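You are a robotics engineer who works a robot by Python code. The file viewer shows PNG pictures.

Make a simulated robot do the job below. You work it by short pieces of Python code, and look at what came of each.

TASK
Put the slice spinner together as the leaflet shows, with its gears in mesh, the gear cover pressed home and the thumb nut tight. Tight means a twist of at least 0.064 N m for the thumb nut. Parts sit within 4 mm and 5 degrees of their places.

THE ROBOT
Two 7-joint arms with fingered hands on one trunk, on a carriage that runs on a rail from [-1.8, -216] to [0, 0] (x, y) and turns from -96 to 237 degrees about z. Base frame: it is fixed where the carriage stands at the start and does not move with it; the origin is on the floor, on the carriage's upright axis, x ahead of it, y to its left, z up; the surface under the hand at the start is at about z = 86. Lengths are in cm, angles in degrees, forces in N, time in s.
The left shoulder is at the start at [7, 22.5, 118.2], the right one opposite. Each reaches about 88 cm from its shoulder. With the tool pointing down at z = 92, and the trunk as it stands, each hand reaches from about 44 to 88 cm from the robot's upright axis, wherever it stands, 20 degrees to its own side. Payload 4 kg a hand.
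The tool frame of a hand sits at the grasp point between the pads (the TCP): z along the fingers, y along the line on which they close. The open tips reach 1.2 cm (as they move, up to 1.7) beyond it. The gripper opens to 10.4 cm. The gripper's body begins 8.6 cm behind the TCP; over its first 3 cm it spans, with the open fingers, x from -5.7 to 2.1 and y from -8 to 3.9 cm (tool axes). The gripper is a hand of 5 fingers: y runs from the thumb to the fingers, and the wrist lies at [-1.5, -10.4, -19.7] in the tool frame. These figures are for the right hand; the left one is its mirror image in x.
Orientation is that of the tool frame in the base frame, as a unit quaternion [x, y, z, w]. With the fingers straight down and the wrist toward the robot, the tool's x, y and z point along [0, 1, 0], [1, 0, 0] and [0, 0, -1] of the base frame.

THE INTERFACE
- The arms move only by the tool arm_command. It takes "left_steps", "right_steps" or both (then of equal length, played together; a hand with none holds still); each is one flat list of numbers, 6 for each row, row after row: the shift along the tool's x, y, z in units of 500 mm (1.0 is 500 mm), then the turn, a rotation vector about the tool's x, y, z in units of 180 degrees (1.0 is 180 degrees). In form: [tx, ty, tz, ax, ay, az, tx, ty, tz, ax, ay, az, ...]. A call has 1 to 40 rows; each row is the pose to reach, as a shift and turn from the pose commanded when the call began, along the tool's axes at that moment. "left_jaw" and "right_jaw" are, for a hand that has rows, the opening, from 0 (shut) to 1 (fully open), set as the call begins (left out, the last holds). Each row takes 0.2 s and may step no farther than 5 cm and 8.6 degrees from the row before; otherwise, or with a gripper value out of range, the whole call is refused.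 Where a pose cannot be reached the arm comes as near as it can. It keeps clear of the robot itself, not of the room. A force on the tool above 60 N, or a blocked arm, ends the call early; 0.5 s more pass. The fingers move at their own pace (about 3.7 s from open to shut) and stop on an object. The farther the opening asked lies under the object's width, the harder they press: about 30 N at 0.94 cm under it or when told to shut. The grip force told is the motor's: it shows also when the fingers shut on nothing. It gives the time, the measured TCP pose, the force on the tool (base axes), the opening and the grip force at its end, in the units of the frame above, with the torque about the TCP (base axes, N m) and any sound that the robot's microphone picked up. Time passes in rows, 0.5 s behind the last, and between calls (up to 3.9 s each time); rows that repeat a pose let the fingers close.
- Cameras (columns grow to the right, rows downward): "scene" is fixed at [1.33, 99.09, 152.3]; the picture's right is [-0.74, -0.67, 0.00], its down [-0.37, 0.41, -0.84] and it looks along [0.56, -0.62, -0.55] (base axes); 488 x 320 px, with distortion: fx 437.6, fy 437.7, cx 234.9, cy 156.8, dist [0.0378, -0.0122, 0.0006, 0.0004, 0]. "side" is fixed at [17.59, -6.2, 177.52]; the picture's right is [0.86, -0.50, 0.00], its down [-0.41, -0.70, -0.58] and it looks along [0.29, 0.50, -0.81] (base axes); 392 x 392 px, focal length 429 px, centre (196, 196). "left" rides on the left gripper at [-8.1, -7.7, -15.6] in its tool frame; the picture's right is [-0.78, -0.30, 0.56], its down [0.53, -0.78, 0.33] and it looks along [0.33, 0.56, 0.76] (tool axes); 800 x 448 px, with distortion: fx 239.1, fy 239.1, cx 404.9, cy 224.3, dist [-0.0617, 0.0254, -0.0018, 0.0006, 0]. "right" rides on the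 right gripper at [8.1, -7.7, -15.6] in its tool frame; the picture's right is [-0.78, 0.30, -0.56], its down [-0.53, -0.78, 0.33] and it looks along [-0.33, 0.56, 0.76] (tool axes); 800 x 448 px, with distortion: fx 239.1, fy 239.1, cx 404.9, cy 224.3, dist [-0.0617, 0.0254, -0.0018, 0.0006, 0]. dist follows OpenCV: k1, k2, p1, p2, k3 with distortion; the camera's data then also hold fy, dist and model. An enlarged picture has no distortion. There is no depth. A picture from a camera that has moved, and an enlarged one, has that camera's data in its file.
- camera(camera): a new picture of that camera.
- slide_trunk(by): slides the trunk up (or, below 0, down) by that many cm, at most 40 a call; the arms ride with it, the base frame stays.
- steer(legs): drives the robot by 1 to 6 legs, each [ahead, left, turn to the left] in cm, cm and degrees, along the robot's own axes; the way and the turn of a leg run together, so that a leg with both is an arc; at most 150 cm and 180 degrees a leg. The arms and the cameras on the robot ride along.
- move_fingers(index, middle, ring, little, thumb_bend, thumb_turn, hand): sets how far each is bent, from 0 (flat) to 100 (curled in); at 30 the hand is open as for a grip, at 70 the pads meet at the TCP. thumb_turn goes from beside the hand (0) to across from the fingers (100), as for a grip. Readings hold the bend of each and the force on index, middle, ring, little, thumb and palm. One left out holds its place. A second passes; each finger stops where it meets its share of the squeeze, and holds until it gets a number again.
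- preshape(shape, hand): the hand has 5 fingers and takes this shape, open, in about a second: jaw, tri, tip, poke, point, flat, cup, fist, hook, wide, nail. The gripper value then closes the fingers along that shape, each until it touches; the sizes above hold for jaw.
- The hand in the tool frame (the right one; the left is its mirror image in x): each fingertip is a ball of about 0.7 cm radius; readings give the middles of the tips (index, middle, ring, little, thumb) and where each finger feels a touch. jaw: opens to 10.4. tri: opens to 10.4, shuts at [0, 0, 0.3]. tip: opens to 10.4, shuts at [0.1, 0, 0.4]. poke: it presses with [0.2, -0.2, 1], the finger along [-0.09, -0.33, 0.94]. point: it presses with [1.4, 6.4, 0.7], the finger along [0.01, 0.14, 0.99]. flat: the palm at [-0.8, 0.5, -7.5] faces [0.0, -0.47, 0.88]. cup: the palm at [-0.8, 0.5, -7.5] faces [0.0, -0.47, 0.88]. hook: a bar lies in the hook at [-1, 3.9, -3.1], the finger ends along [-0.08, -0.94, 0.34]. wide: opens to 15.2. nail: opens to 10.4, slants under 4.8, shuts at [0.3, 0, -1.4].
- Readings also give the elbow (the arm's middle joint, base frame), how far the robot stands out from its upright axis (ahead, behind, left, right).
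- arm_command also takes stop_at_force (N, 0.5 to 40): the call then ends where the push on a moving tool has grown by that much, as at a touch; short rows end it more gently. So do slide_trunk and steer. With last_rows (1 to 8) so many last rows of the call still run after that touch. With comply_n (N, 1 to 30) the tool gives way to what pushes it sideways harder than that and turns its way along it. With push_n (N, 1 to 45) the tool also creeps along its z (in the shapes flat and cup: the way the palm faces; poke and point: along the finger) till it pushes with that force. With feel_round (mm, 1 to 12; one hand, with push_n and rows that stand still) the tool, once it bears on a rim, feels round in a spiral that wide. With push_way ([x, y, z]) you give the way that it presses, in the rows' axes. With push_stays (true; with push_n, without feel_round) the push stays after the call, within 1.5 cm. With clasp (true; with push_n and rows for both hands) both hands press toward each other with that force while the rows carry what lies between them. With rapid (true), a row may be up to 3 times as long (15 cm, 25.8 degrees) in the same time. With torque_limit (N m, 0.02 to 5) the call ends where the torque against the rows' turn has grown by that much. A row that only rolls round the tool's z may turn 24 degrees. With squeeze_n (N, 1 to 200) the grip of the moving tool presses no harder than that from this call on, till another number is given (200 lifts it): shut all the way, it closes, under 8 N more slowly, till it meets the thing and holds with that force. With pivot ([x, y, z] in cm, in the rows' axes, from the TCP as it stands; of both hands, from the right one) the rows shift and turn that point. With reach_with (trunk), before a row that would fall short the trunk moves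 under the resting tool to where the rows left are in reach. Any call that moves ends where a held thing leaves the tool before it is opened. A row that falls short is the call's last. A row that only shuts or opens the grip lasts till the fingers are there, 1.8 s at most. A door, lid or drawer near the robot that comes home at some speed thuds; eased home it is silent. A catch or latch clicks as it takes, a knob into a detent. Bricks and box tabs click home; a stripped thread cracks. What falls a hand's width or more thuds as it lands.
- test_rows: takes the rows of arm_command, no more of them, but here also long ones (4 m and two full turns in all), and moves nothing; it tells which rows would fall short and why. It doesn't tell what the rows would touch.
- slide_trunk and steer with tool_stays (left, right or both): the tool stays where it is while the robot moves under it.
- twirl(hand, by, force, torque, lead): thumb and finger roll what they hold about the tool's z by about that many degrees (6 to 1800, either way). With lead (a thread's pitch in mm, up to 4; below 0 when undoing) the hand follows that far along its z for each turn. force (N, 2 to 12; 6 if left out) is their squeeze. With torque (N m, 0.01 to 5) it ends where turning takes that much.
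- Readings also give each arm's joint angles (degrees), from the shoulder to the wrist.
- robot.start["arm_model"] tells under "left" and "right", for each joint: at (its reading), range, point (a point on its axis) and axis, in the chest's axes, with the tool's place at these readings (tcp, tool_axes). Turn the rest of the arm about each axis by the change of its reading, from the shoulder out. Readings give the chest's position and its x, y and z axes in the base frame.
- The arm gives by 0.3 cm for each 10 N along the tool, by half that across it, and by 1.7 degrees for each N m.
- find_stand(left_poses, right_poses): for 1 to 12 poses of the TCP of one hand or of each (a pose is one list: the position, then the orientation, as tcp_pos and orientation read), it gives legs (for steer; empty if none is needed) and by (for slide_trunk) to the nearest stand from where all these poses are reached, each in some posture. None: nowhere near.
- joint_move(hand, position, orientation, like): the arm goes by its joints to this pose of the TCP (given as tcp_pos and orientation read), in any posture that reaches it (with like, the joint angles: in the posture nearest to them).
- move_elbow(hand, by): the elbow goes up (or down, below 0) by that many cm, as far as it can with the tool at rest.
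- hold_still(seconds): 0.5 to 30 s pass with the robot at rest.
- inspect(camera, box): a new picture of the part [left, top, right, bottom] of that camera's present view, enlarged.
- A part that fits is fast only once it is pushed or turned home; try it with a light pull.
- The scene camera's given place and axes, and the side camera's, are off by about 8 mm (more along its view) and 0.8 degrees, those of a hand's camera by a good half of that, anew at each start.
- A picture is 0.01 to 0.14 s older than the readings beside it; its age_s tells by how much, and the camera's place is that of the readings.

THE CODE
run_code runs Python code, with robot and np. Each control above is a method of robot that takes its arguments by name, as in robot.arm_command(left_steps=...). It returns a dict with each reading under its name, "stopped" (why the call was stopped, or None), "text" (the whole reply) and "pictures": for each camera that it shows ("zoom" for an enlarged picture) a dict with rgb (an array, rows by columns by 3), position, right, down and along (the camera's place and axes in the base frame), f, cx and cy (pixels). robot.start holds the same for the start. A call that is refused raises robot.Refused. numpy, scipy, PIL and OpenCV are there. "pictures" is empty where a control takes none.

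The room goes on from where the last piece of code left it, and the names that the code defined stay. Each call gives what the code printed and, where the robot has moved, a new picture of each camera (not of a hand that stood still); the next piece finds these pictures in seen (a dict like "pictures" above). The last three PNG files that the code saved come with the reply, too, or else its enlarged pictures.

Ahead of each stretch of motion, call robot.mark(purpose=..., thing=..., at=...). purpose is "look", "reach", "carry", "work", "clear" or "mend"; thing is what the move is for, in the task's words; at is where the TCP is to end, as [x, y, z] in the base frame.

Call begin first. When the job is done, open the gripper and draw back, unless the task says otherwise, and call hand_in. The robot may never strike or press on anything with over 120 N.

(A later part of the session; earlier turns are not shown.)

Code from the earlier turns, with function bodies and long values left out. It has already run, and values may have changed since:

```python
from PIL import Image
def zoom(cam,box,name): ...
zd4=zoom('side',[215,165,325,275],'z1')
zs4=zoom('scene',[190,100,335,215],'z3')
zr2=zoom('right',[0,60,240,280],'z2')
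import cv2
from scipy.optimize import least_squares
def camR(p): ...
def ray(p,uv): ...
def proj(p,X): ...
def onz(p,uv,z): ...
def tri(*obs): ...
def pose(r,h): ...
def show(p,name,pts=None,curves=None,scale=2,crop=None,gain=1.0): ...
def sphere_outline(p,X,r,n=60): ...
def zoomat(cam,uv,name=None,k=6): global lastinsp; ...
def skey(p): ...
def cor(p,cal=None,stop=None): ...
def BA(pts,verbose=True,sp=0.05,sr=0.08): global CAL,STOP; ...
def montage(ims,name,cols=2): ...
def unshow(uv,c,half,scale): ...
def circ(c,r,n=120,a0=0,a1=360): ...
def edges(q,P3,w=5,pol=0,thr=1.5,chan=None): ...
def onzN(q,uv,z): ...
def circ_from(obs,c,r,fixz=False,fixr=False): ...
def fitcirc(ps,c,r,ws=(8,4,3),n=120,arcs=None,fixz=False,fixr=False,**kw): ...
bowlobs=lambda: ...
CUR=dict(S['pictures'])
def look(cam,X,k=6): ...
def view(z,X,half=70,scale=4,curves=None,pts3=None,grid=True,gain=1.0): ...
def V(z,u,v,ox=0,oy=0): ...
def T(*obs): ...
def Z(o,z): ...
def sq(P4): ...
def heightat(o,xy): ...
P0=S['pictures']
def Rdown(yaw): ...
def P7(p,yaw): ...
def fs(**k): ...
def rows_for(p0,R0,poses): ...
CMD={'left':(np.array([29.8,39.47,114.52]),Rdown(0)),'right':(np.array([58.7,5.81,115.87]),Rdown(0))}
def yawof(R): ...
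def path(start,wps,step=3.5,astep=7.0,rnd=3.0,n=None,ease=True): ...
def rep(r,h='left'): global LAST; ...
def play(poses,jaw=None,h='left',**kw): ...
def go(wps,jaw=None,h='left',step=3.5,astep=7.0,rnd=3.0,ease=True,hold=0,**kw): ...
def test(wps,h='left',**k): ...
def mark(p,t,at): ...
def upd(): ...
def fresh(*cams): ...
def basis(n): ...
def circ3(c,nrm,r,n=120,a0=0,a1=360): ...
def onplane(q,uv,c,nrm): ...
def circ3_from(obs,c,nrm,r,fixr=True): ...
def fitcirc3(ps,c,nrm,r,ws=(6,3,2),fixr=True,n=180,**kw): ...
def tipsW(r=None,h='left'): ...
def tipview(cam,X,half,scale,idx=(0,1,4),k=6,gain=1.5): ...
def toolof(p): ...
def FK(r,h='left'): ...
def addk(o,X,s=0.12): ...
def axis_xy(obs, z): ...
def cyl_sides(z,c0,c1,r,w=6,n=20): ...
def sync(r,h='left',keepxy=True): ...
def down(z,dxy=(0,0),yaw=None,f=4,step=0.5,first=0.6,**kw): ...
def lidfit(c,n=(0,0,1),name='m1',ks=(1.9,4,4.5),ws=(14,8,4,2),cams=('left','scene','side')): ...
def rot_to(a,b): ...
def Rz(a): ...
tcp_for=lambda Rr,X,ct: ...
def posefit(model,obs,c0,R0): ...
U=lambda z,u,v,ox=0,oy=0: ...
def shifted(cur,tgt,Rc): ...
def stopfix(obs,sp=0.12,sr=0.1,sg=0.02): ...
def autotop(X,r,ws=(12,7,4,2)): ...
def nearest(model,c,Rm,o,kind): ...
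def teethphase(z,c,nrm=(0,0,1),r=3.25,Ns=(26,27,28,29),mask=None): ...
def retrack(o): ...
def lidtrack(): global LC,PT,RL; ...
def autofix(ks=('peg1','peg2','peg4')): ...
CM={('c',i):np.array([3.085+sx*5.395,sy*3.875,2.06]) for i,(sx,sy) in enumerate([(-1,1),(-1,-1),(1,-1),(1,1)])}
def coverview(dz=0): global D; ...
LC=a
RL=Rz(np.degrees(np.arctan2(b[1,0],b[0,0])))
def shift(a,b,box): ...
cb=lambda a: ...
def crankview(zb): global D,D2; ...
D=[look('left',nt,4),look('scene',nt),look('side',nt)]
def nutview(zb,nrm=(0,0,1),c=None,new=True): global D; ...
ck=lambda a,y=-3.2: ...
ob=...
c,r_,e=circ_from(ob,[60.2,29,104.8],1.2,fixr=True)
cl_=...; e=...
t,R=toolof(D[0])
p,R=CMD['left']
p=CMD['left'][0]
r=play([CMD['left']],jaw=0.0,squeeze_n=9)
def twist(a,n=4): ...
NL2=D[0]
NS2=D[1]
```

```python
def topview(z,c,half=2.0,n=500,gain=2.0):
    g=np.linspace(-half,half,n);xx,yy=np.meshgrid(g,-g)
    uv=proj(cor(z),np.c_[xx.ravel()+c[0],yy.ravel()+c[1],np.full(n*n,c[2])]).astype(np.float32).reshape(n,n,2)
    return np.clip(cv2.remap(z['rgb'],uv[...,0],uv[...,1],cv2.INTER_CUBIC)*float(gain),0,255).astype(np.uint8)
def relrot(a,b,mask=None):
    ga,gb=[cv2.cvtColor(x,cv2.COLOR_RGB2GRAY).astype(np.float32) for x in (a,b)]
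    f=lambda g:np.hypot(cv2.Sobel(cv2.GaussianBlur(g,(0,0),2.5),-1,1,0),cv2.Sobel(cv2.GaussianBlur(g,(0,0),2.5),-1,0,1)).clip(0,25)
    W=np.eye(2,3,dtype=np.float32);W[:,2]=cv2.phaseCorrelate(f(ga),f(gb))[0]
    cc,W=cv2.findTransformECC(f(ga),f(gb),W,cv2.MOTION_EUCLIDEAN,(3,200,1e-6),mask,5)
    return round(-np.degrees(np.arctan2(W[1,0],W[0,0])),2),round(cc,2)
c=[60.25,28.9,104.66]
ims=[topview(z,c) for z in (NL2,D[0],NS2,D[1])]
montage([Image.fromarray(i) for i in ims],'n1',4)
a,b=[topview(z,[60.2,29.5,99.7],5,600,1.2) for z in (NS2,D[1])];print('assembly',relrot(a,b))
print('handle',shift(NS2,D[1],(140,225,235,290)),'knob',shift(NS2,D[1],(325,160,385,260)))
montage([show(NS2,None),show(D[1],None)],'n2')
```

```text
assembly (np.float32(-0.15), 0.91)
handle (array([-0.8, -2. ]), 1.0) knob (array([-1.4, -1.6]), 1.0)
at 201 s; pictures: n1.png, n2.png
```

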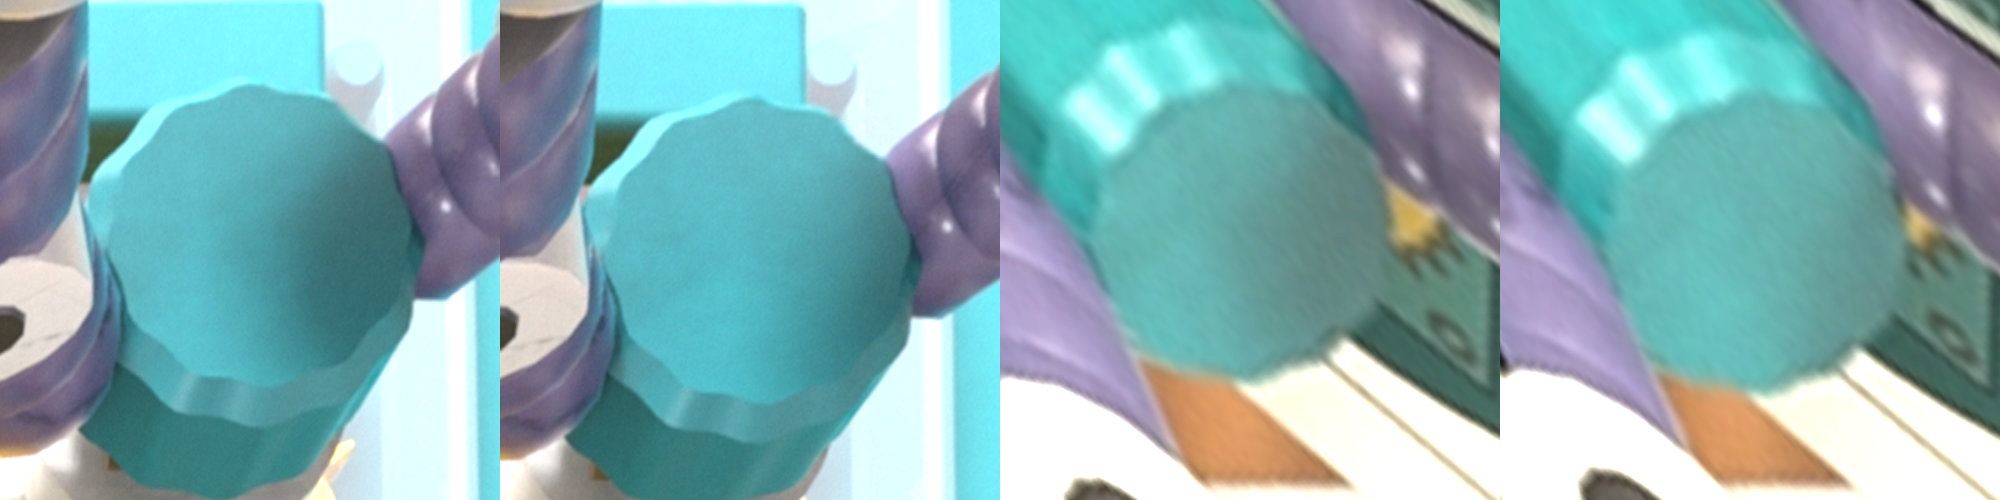

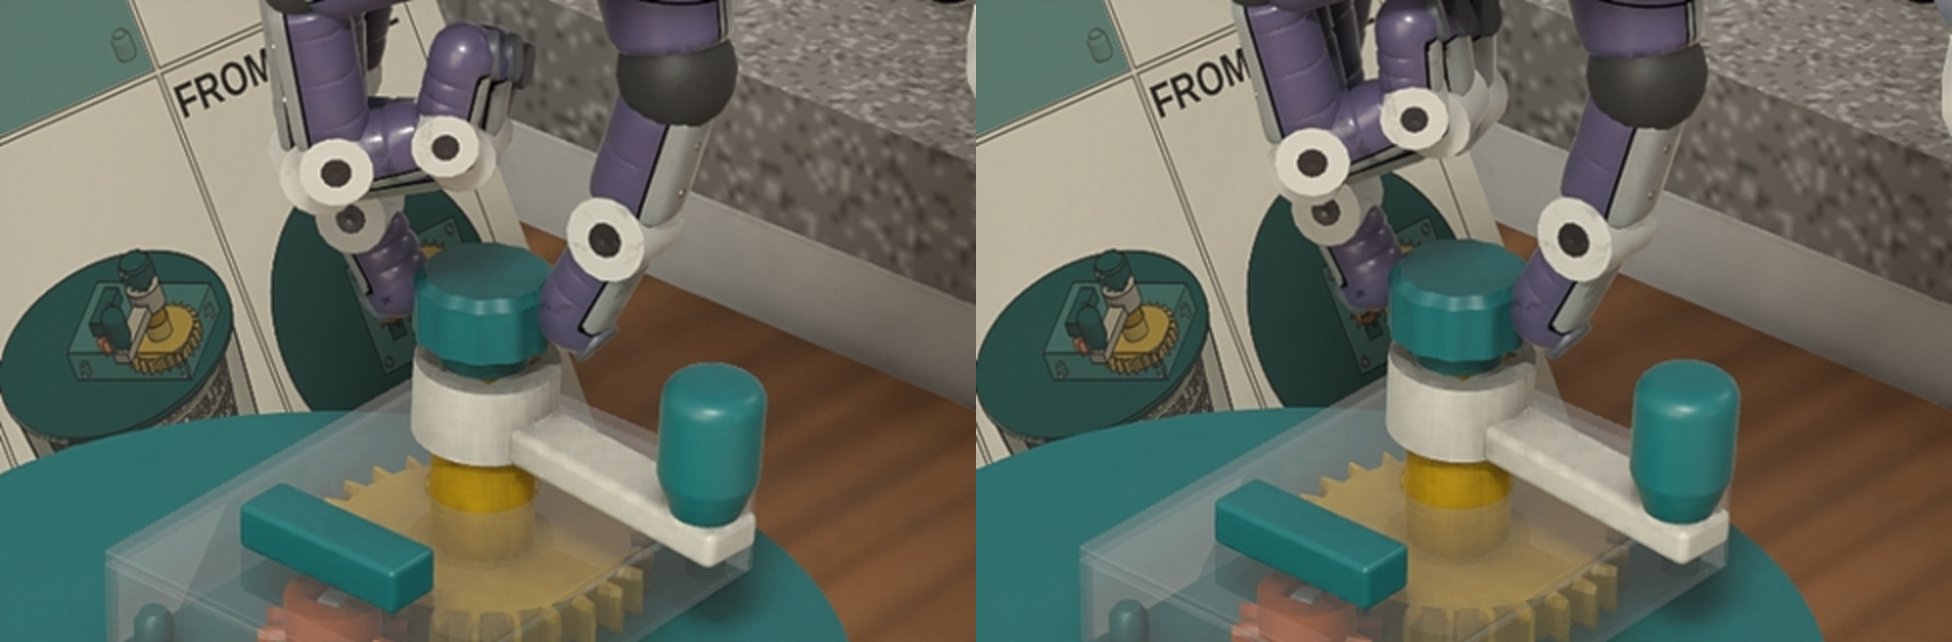

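```python
def lobephase(z,c):
    c=np.array(c,float);q=cor(z)
    cc,_,e,_=fitcirc([z],c,1.2,ws=(14,9,6),fixz=True,fixr=True,n=180,thr=0.8)
    E_=onzN(q,edges(q,circ(cc,1.2,360),6,thr=0.8),c[2])-cc
    a=np.arctan2(E_[:,1],E_[:,0]);rr=np.hypot(E_[:,0],E_[:,1])
    s=least_squares(lambda x:x[0]+x[1]*np.cos(a)+x[2]*np.sin(a)+x[3]*np.cos(12*a)+x[4]*np.sin(12*a)-rr,[1.2,0,0,0,0],loss='cauchy',f_scale=0.015).x
    return round(np.degrees(np.arctan2(s[4],s[3]))/12,1),round(float(np.hypot(s[3],s[4])),3)
print('lobes before',lobephase(NL2,c),lobephase(D[0],c))
def twist(a,dz=0,n=3,lim=0.13):
    p,R=CMD['left'];k=max(1,int(np.ceil(a/1.5)))
    r=play([(p+[0,0,dz*min(1,(i+1)/2)],Rz(-a*(i+1)/k)@R) for i in range(k)],torque_limit=lim)
    if r['stopped']: CMD['left']=(CMD['left'][0],Rdown(yawof(pose(r,'left')[1])))
    M=[r['left_moment'][2]]+[robot.hold_still(seconds=0.5)['left_moment'][2] for _ in range(n-1)]
    print('Mz',M,np.mean(M),r['left_fingertips']);nutview(102.8)
    a,b=[topview(z,[60.2,29.5,99.7],5,600,1.2) for z in (NS2,D[1])];print('lobes',lobephase(D[0],c),'assembly',relrot(a,b))
    return np.mean(M)
m=twist(8,-0.22)
```

```text
lobes before (np.float64(4.0), 0.026) (np.float64(3.5), 0.028)
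t 202.5 stopped: None | tcp [ 60.31  29.03 104.21] yaw 8.2 z-axis [0.4 0.1] | F [0.2, 0.6, 2.0] M [-0.01, 0.01, 0.16] | gap 2.36 grip 9.1 [9.6, 0.1, 0.1, 0.0, 9.7, 0.0]
    ['left_touch: [[-0.13, 1.45, 0.36], -, -, -, [-0.07, -1.32, 0.34]]', "left joints allow a turn about the tool's z of: [150.0, -150.0]"]
Mz [0.16, 0.16, 0.16] 0.16 [[0.01, 1.83, 0.42], [0.94, -0.25, -5.86], [2.5, -0.35, -6.59], [3.71, -0.51, -7.01], [-0.26, -1.83, 0.35]]
[ 60.11  28.97 104.02]
lobes (np.float64(3.2), 0.027) assembly (np.float32(-0.48), 0.9)
at 204 s; pictures: scene, left, side, n1.png
```

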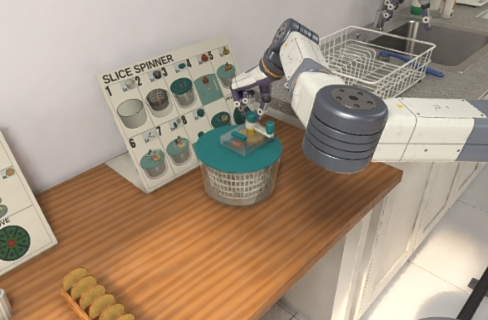

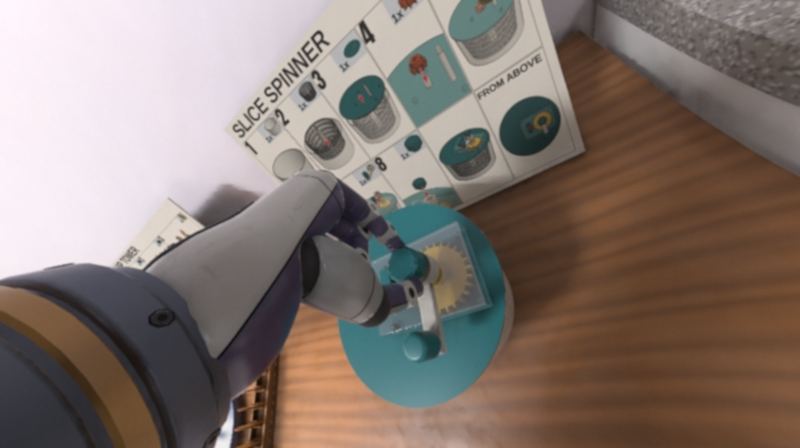

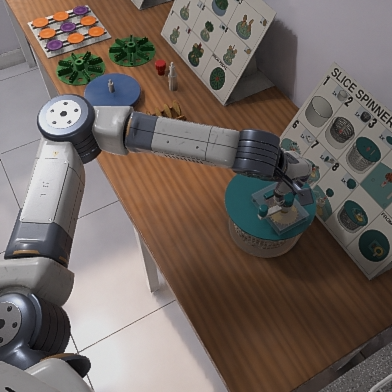

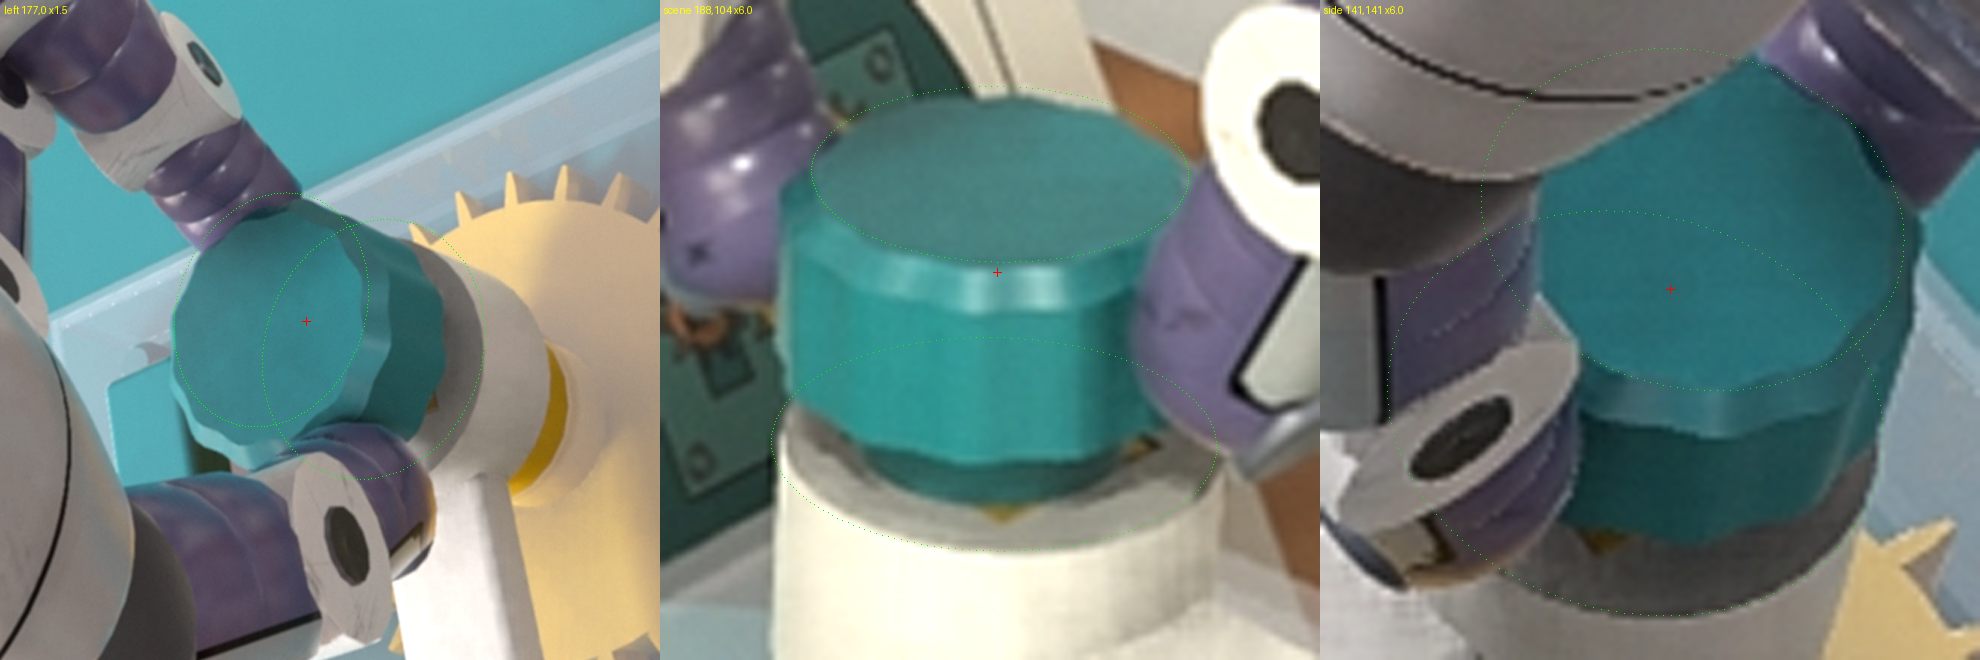

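```python
p,R=CMD['left']
w=[(p+[0,0,7],R),([44,40,116],5)]
test(w);mark('clear','thumb nut',[44,40,116])
r=play([(p,R)],jaw=0.45)
assert r['left_finger_gap']>3.8
r=go(w,step=3,rnd=2.5,jaw=1.0)
fresh('left','scene','side')
X=np.array([60.1,32,99.5]);F=[look('left',X,3),look('scene',X-[0,0,4.5],3.2),look('side',X,4.2),look('scene',X,6)]
montage([show(F[0],None,scale=1.2),show(F[1],None,scale=2),show(F[2],None,scale=1.7),show(F[3],None,scale=2)],'n1',2)
```

```text
every row is in reach
t 205.0 stopped: None | tcp [ 60.33  29.02 104.19] yaw 8.0 z-axis [0.3 0. ] | F [0.4, 0.2, -0.2] M [0.04, 0.03, 0.01] | gap 4.62 grip 0.1 [0.0, 0.1, 0.0, 0.0, 0.0, 0.0]
    ['left_mean force: [0.04, -0.13, 0.53]', 'right_mean force: [0.12, 0.06, -0.02]', "left joints allow a turn about the tool's z of: [150.0, -150.0]"]
t 207.8 stopped: None | tcp [ 43.73  40.11 115.8 ] yaw 5.3 z-axis [ 0.1 -0.1] | F [-0.5, -1.0, -0.4] M [0.02, -0.02, -0.03] | gap 9.8 grip 0.2 [0.1, 0.1, 0.0, 0.0, 0.1, 0.0]
    ["left joints allow a turn about the tool's z of: [150.0, -120.0]"]
at 208 s; pictures: scene, left, side, n1.png
```

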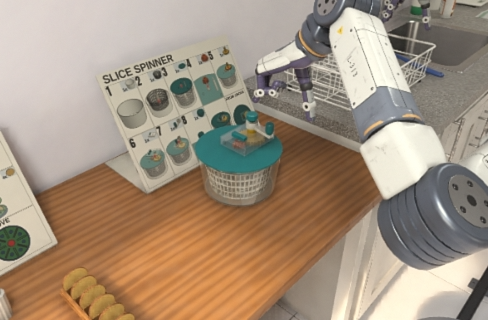

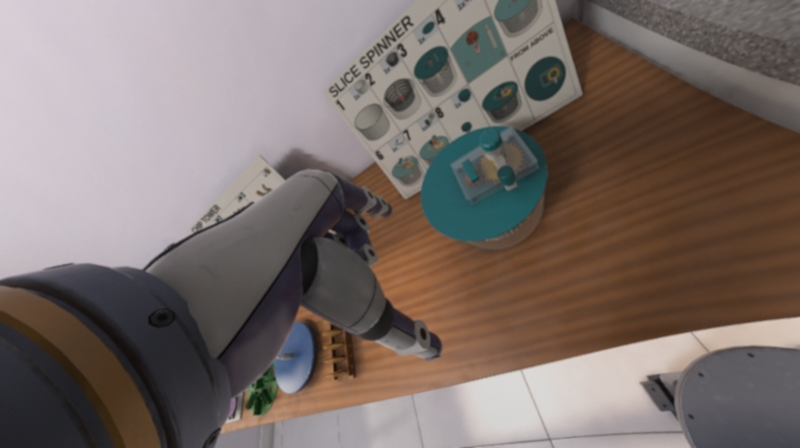

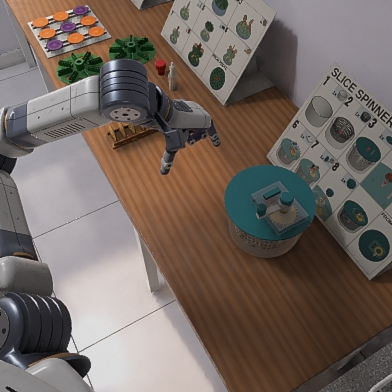

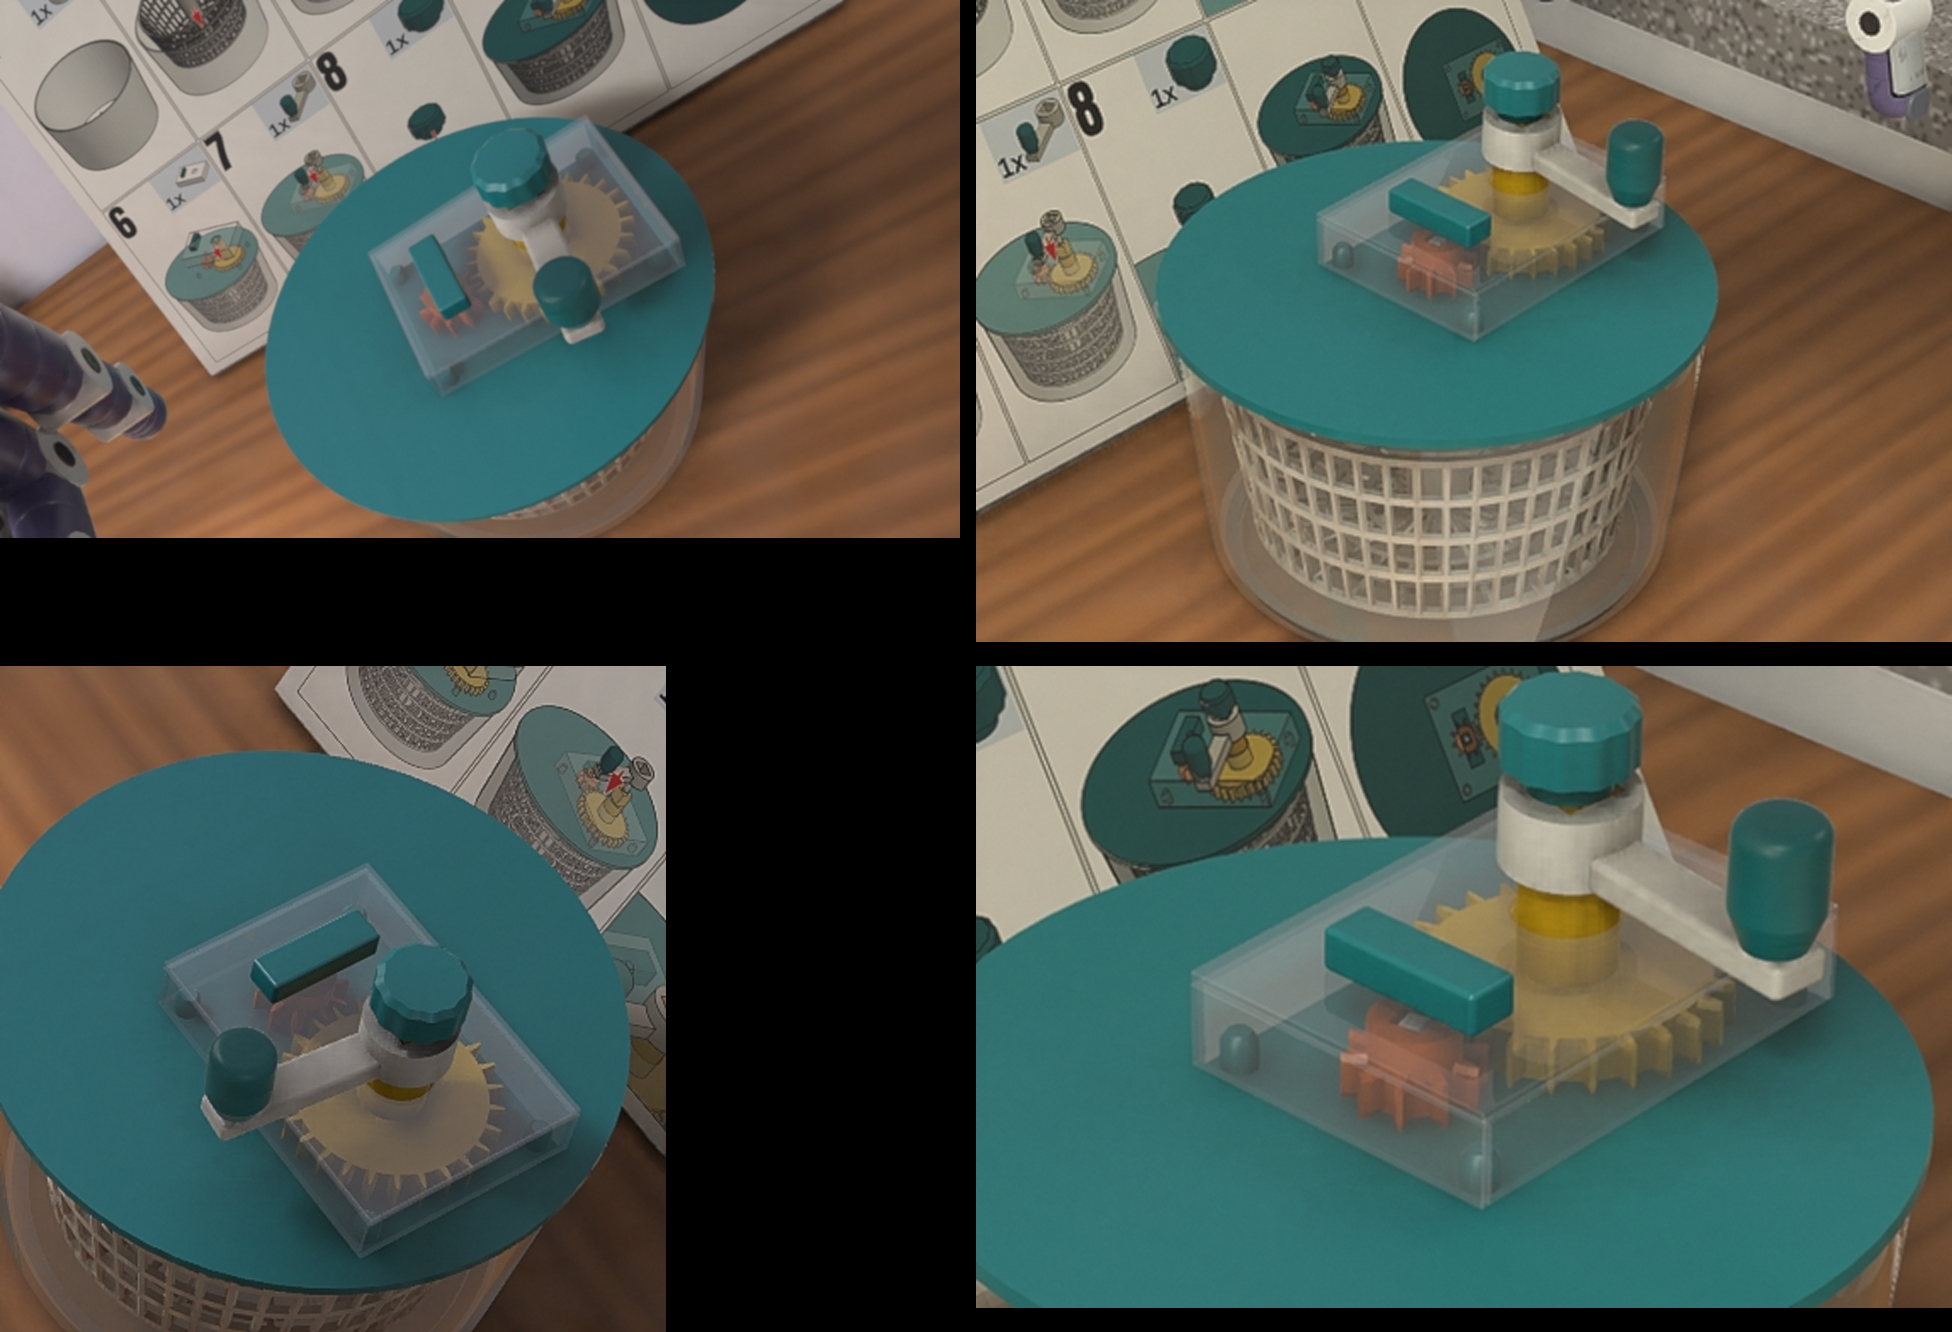

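```python
W_=lambda z,s,u,v,ox=0,oy=0:(z,((u-ox+.5)/s-.5,(v-oy+.5)/s-.5))
obs=[(k,W_(F[3],2,u,v,976,666)) for k,(u,v) in [(('c',0),(1191,971)),(('c',1),(1485,1117)),(('b',0),(1193,1063)),(('b',1),(1483,1209)),(('b',2),(1834,996))]]
obs+=[(k,W_(F[2],1.7,u,v,0,666)) for k,(u,v) in [(('c',0),(366,863)),(('c',1),(164,965)),(('c',2),(371,1220)),(('c',3),(581,1109)),(('b',2),(362,1258)),(('b',1),(158,1003))]]
cc,Rv,e=posefit(CM,obs,LC,RL);print('lid/cover',cc,Rv[:2,2]*57.3,np.degrees(np.arctan2(Rv[1,0],Rv[0,0])),e.max())
def rewarp(z,z2):
    K=lambda p:np.array([[p['f'],0,p['cx']],[0,p['f'],p['cy']],[0,0,1]])
    return dict(z,rgb=cv2.warpPerspective(z2['rgb'],K(z)@np.linalg.inv(K(z2)),z['rgb'].shape[1::-1],flags=cv2.INTER_CUBIC))
a=zoom('scene',[190,100,335,215],'t1');a['cam']='scene';b=zoom('side',[215,165,325,275],'t2');b['cam']='side'
ims=[]
for z0,z1,box in [(zs4,a,[65,215,295,305]),(zd4,b,[30,230,300,340])]:
    for z in (z0,z1):
        ims.append(show(cor(z),None,curves=[proj(cor(z),circ([60.02,33.35,86.3],8.45,150))],crop=box,scale=3.6,gain=1.4))
montage(ims,'n1',2)
zn=look('left',[60.25,28.9,104.66]);print('lobes',lobephase(zn,[60.25,28.9,104.66]))
import os;os.remove('t1.png');os.remove('t2.png')
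```

```text
lid/cover [60.22 33.34 97.69] [-0.62  0.34] -90.2483576118627 0.09360896687090055
lobes (np.float64(2.7), 0.029)
at 208 s; pictures: n1.png
```

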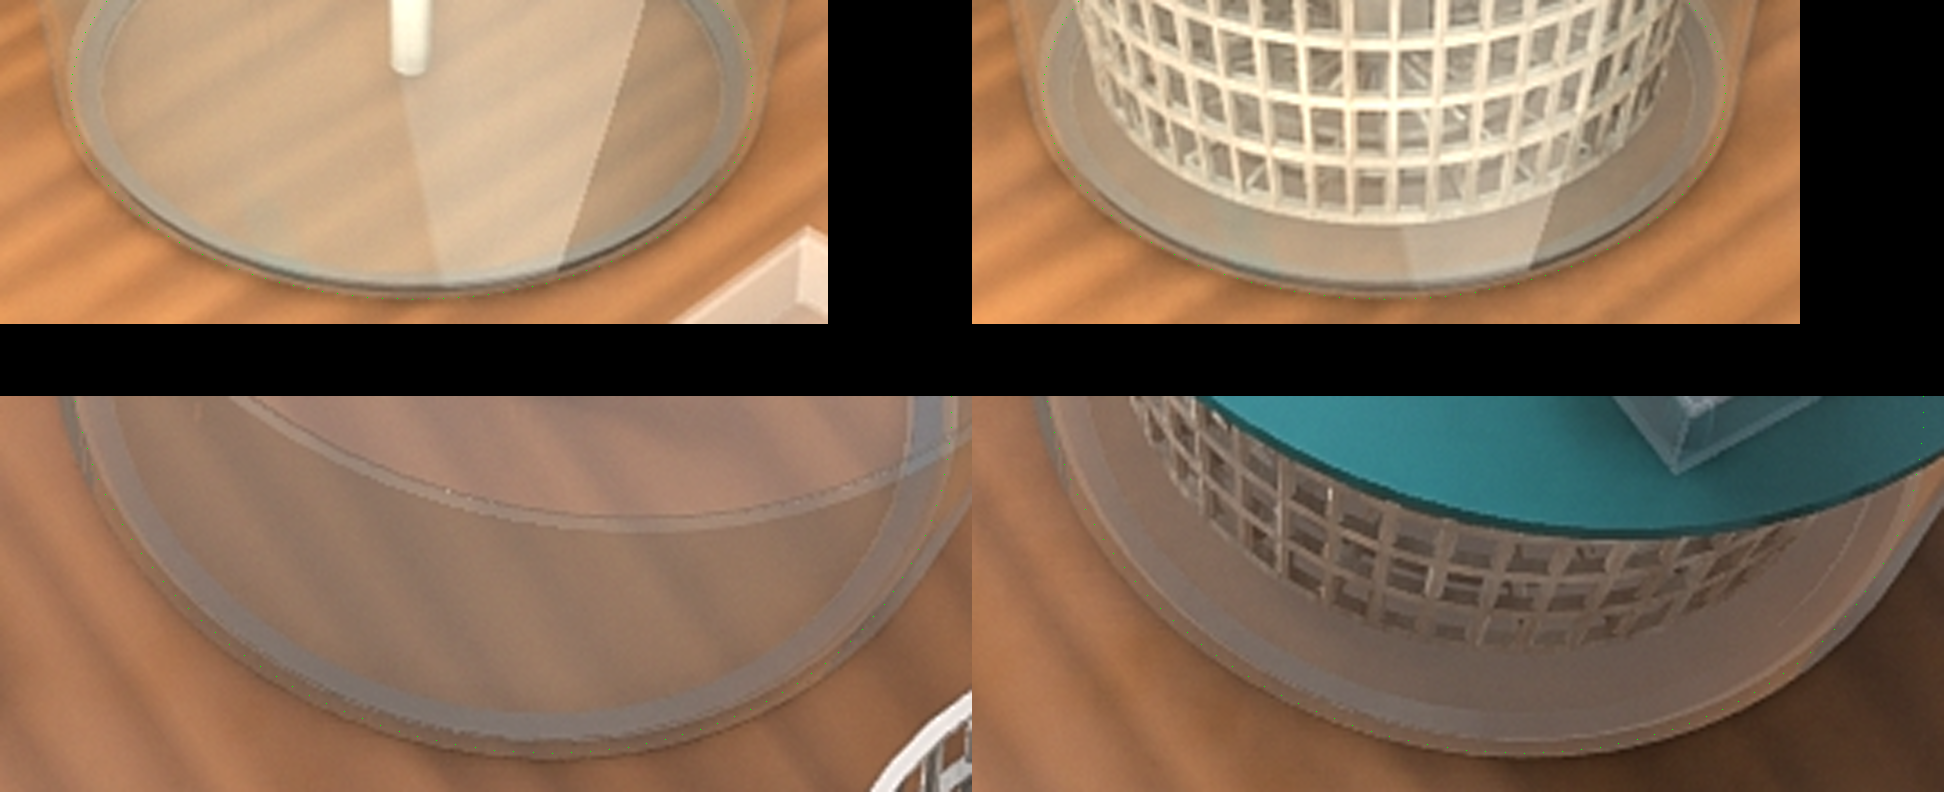

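```python
c,r_,e=circ_from(bowlobs(),[60,33.3,97],9.9);print('rim picks',c,r_,e)
print('rim fit',fitcirc([zd4,zr2,zs4],c,r_,ws=(3,2))[:3])
Xe=np.array([60.2,33.34,97.5])+10.3*np.array([-0.665,0.747,0]);z=look('scene',Xe)
ims=[view(z,Xe,40,7,curves=[circ([60.18,33.34,zz],10.3,1500) for zz in (97.65,97.25)],gain=1.3)]
for a_ in (45,-140):
    Xe=np.array([60.02,33.35,97.2])+9.95*(Rz(a_)@[1,0,0]);ims.append(view(zs4,Xe,28,10,curves=[circ([60.02,33.35,97.22],9.95,900)],gain=1.3))
montage(ims,'n1',3)
d=np.abs(CUR['side']['rgb'].astype(float)-P0['side']['rgb']).mean(2);d2=np.abs(CUR['scene']['rgb'].astype(float)-P0['scene']['rgb']).mean(2)
montage([Image.fromarray(np.clip(x*4,0,255).astype(np.uint8)).convert('RGB') for x in (d,d2)],'n2')
```

```text
rim picks [60.02 33.35 97.21] 9.910422729493988 0.04808460729517794
rim fit (array([59.99, 33.35, 97.26]), np.float64(9.97524150423089), 0.023058604252087278)
at 208 s; pictures: n1.png, n2.png
```

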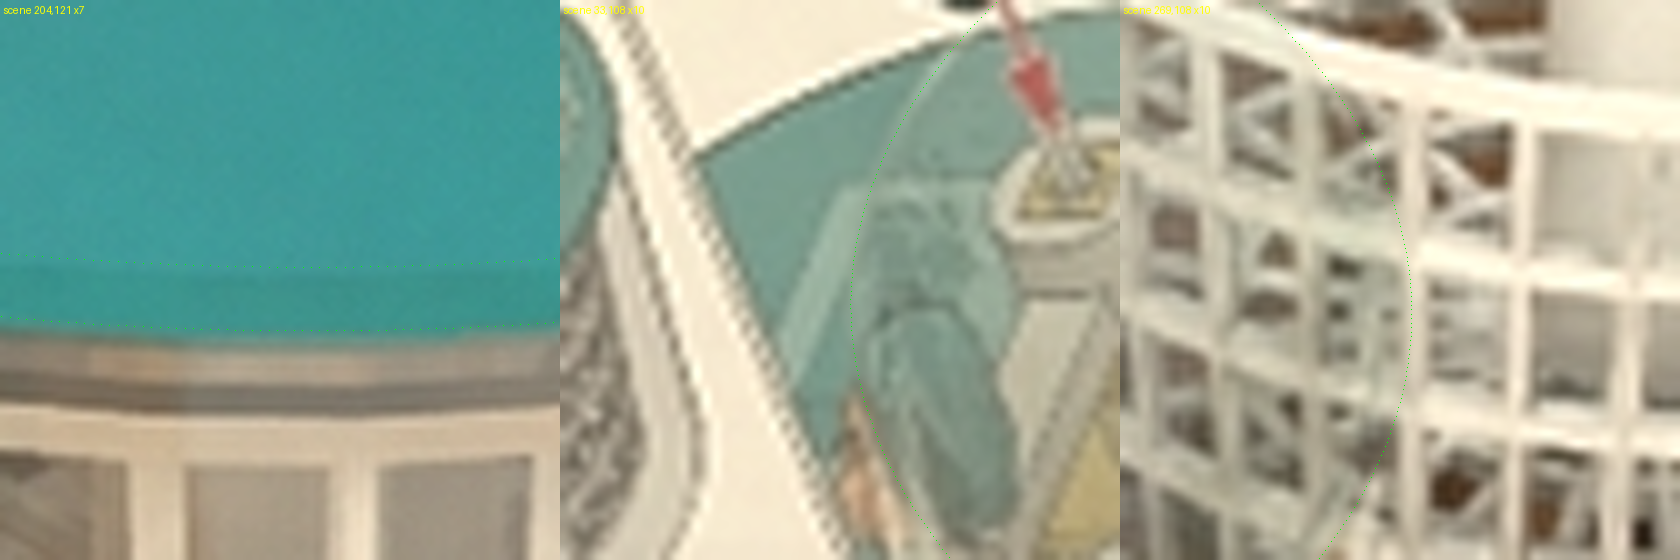

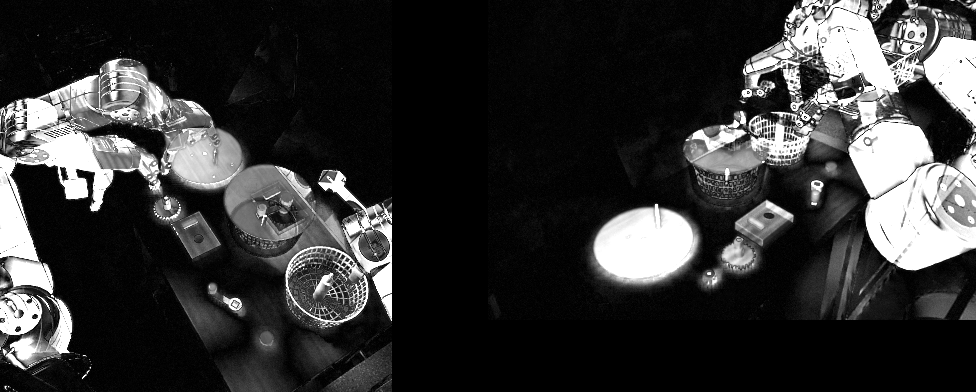

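Request:
hand_in()

```text
Handed in.
```

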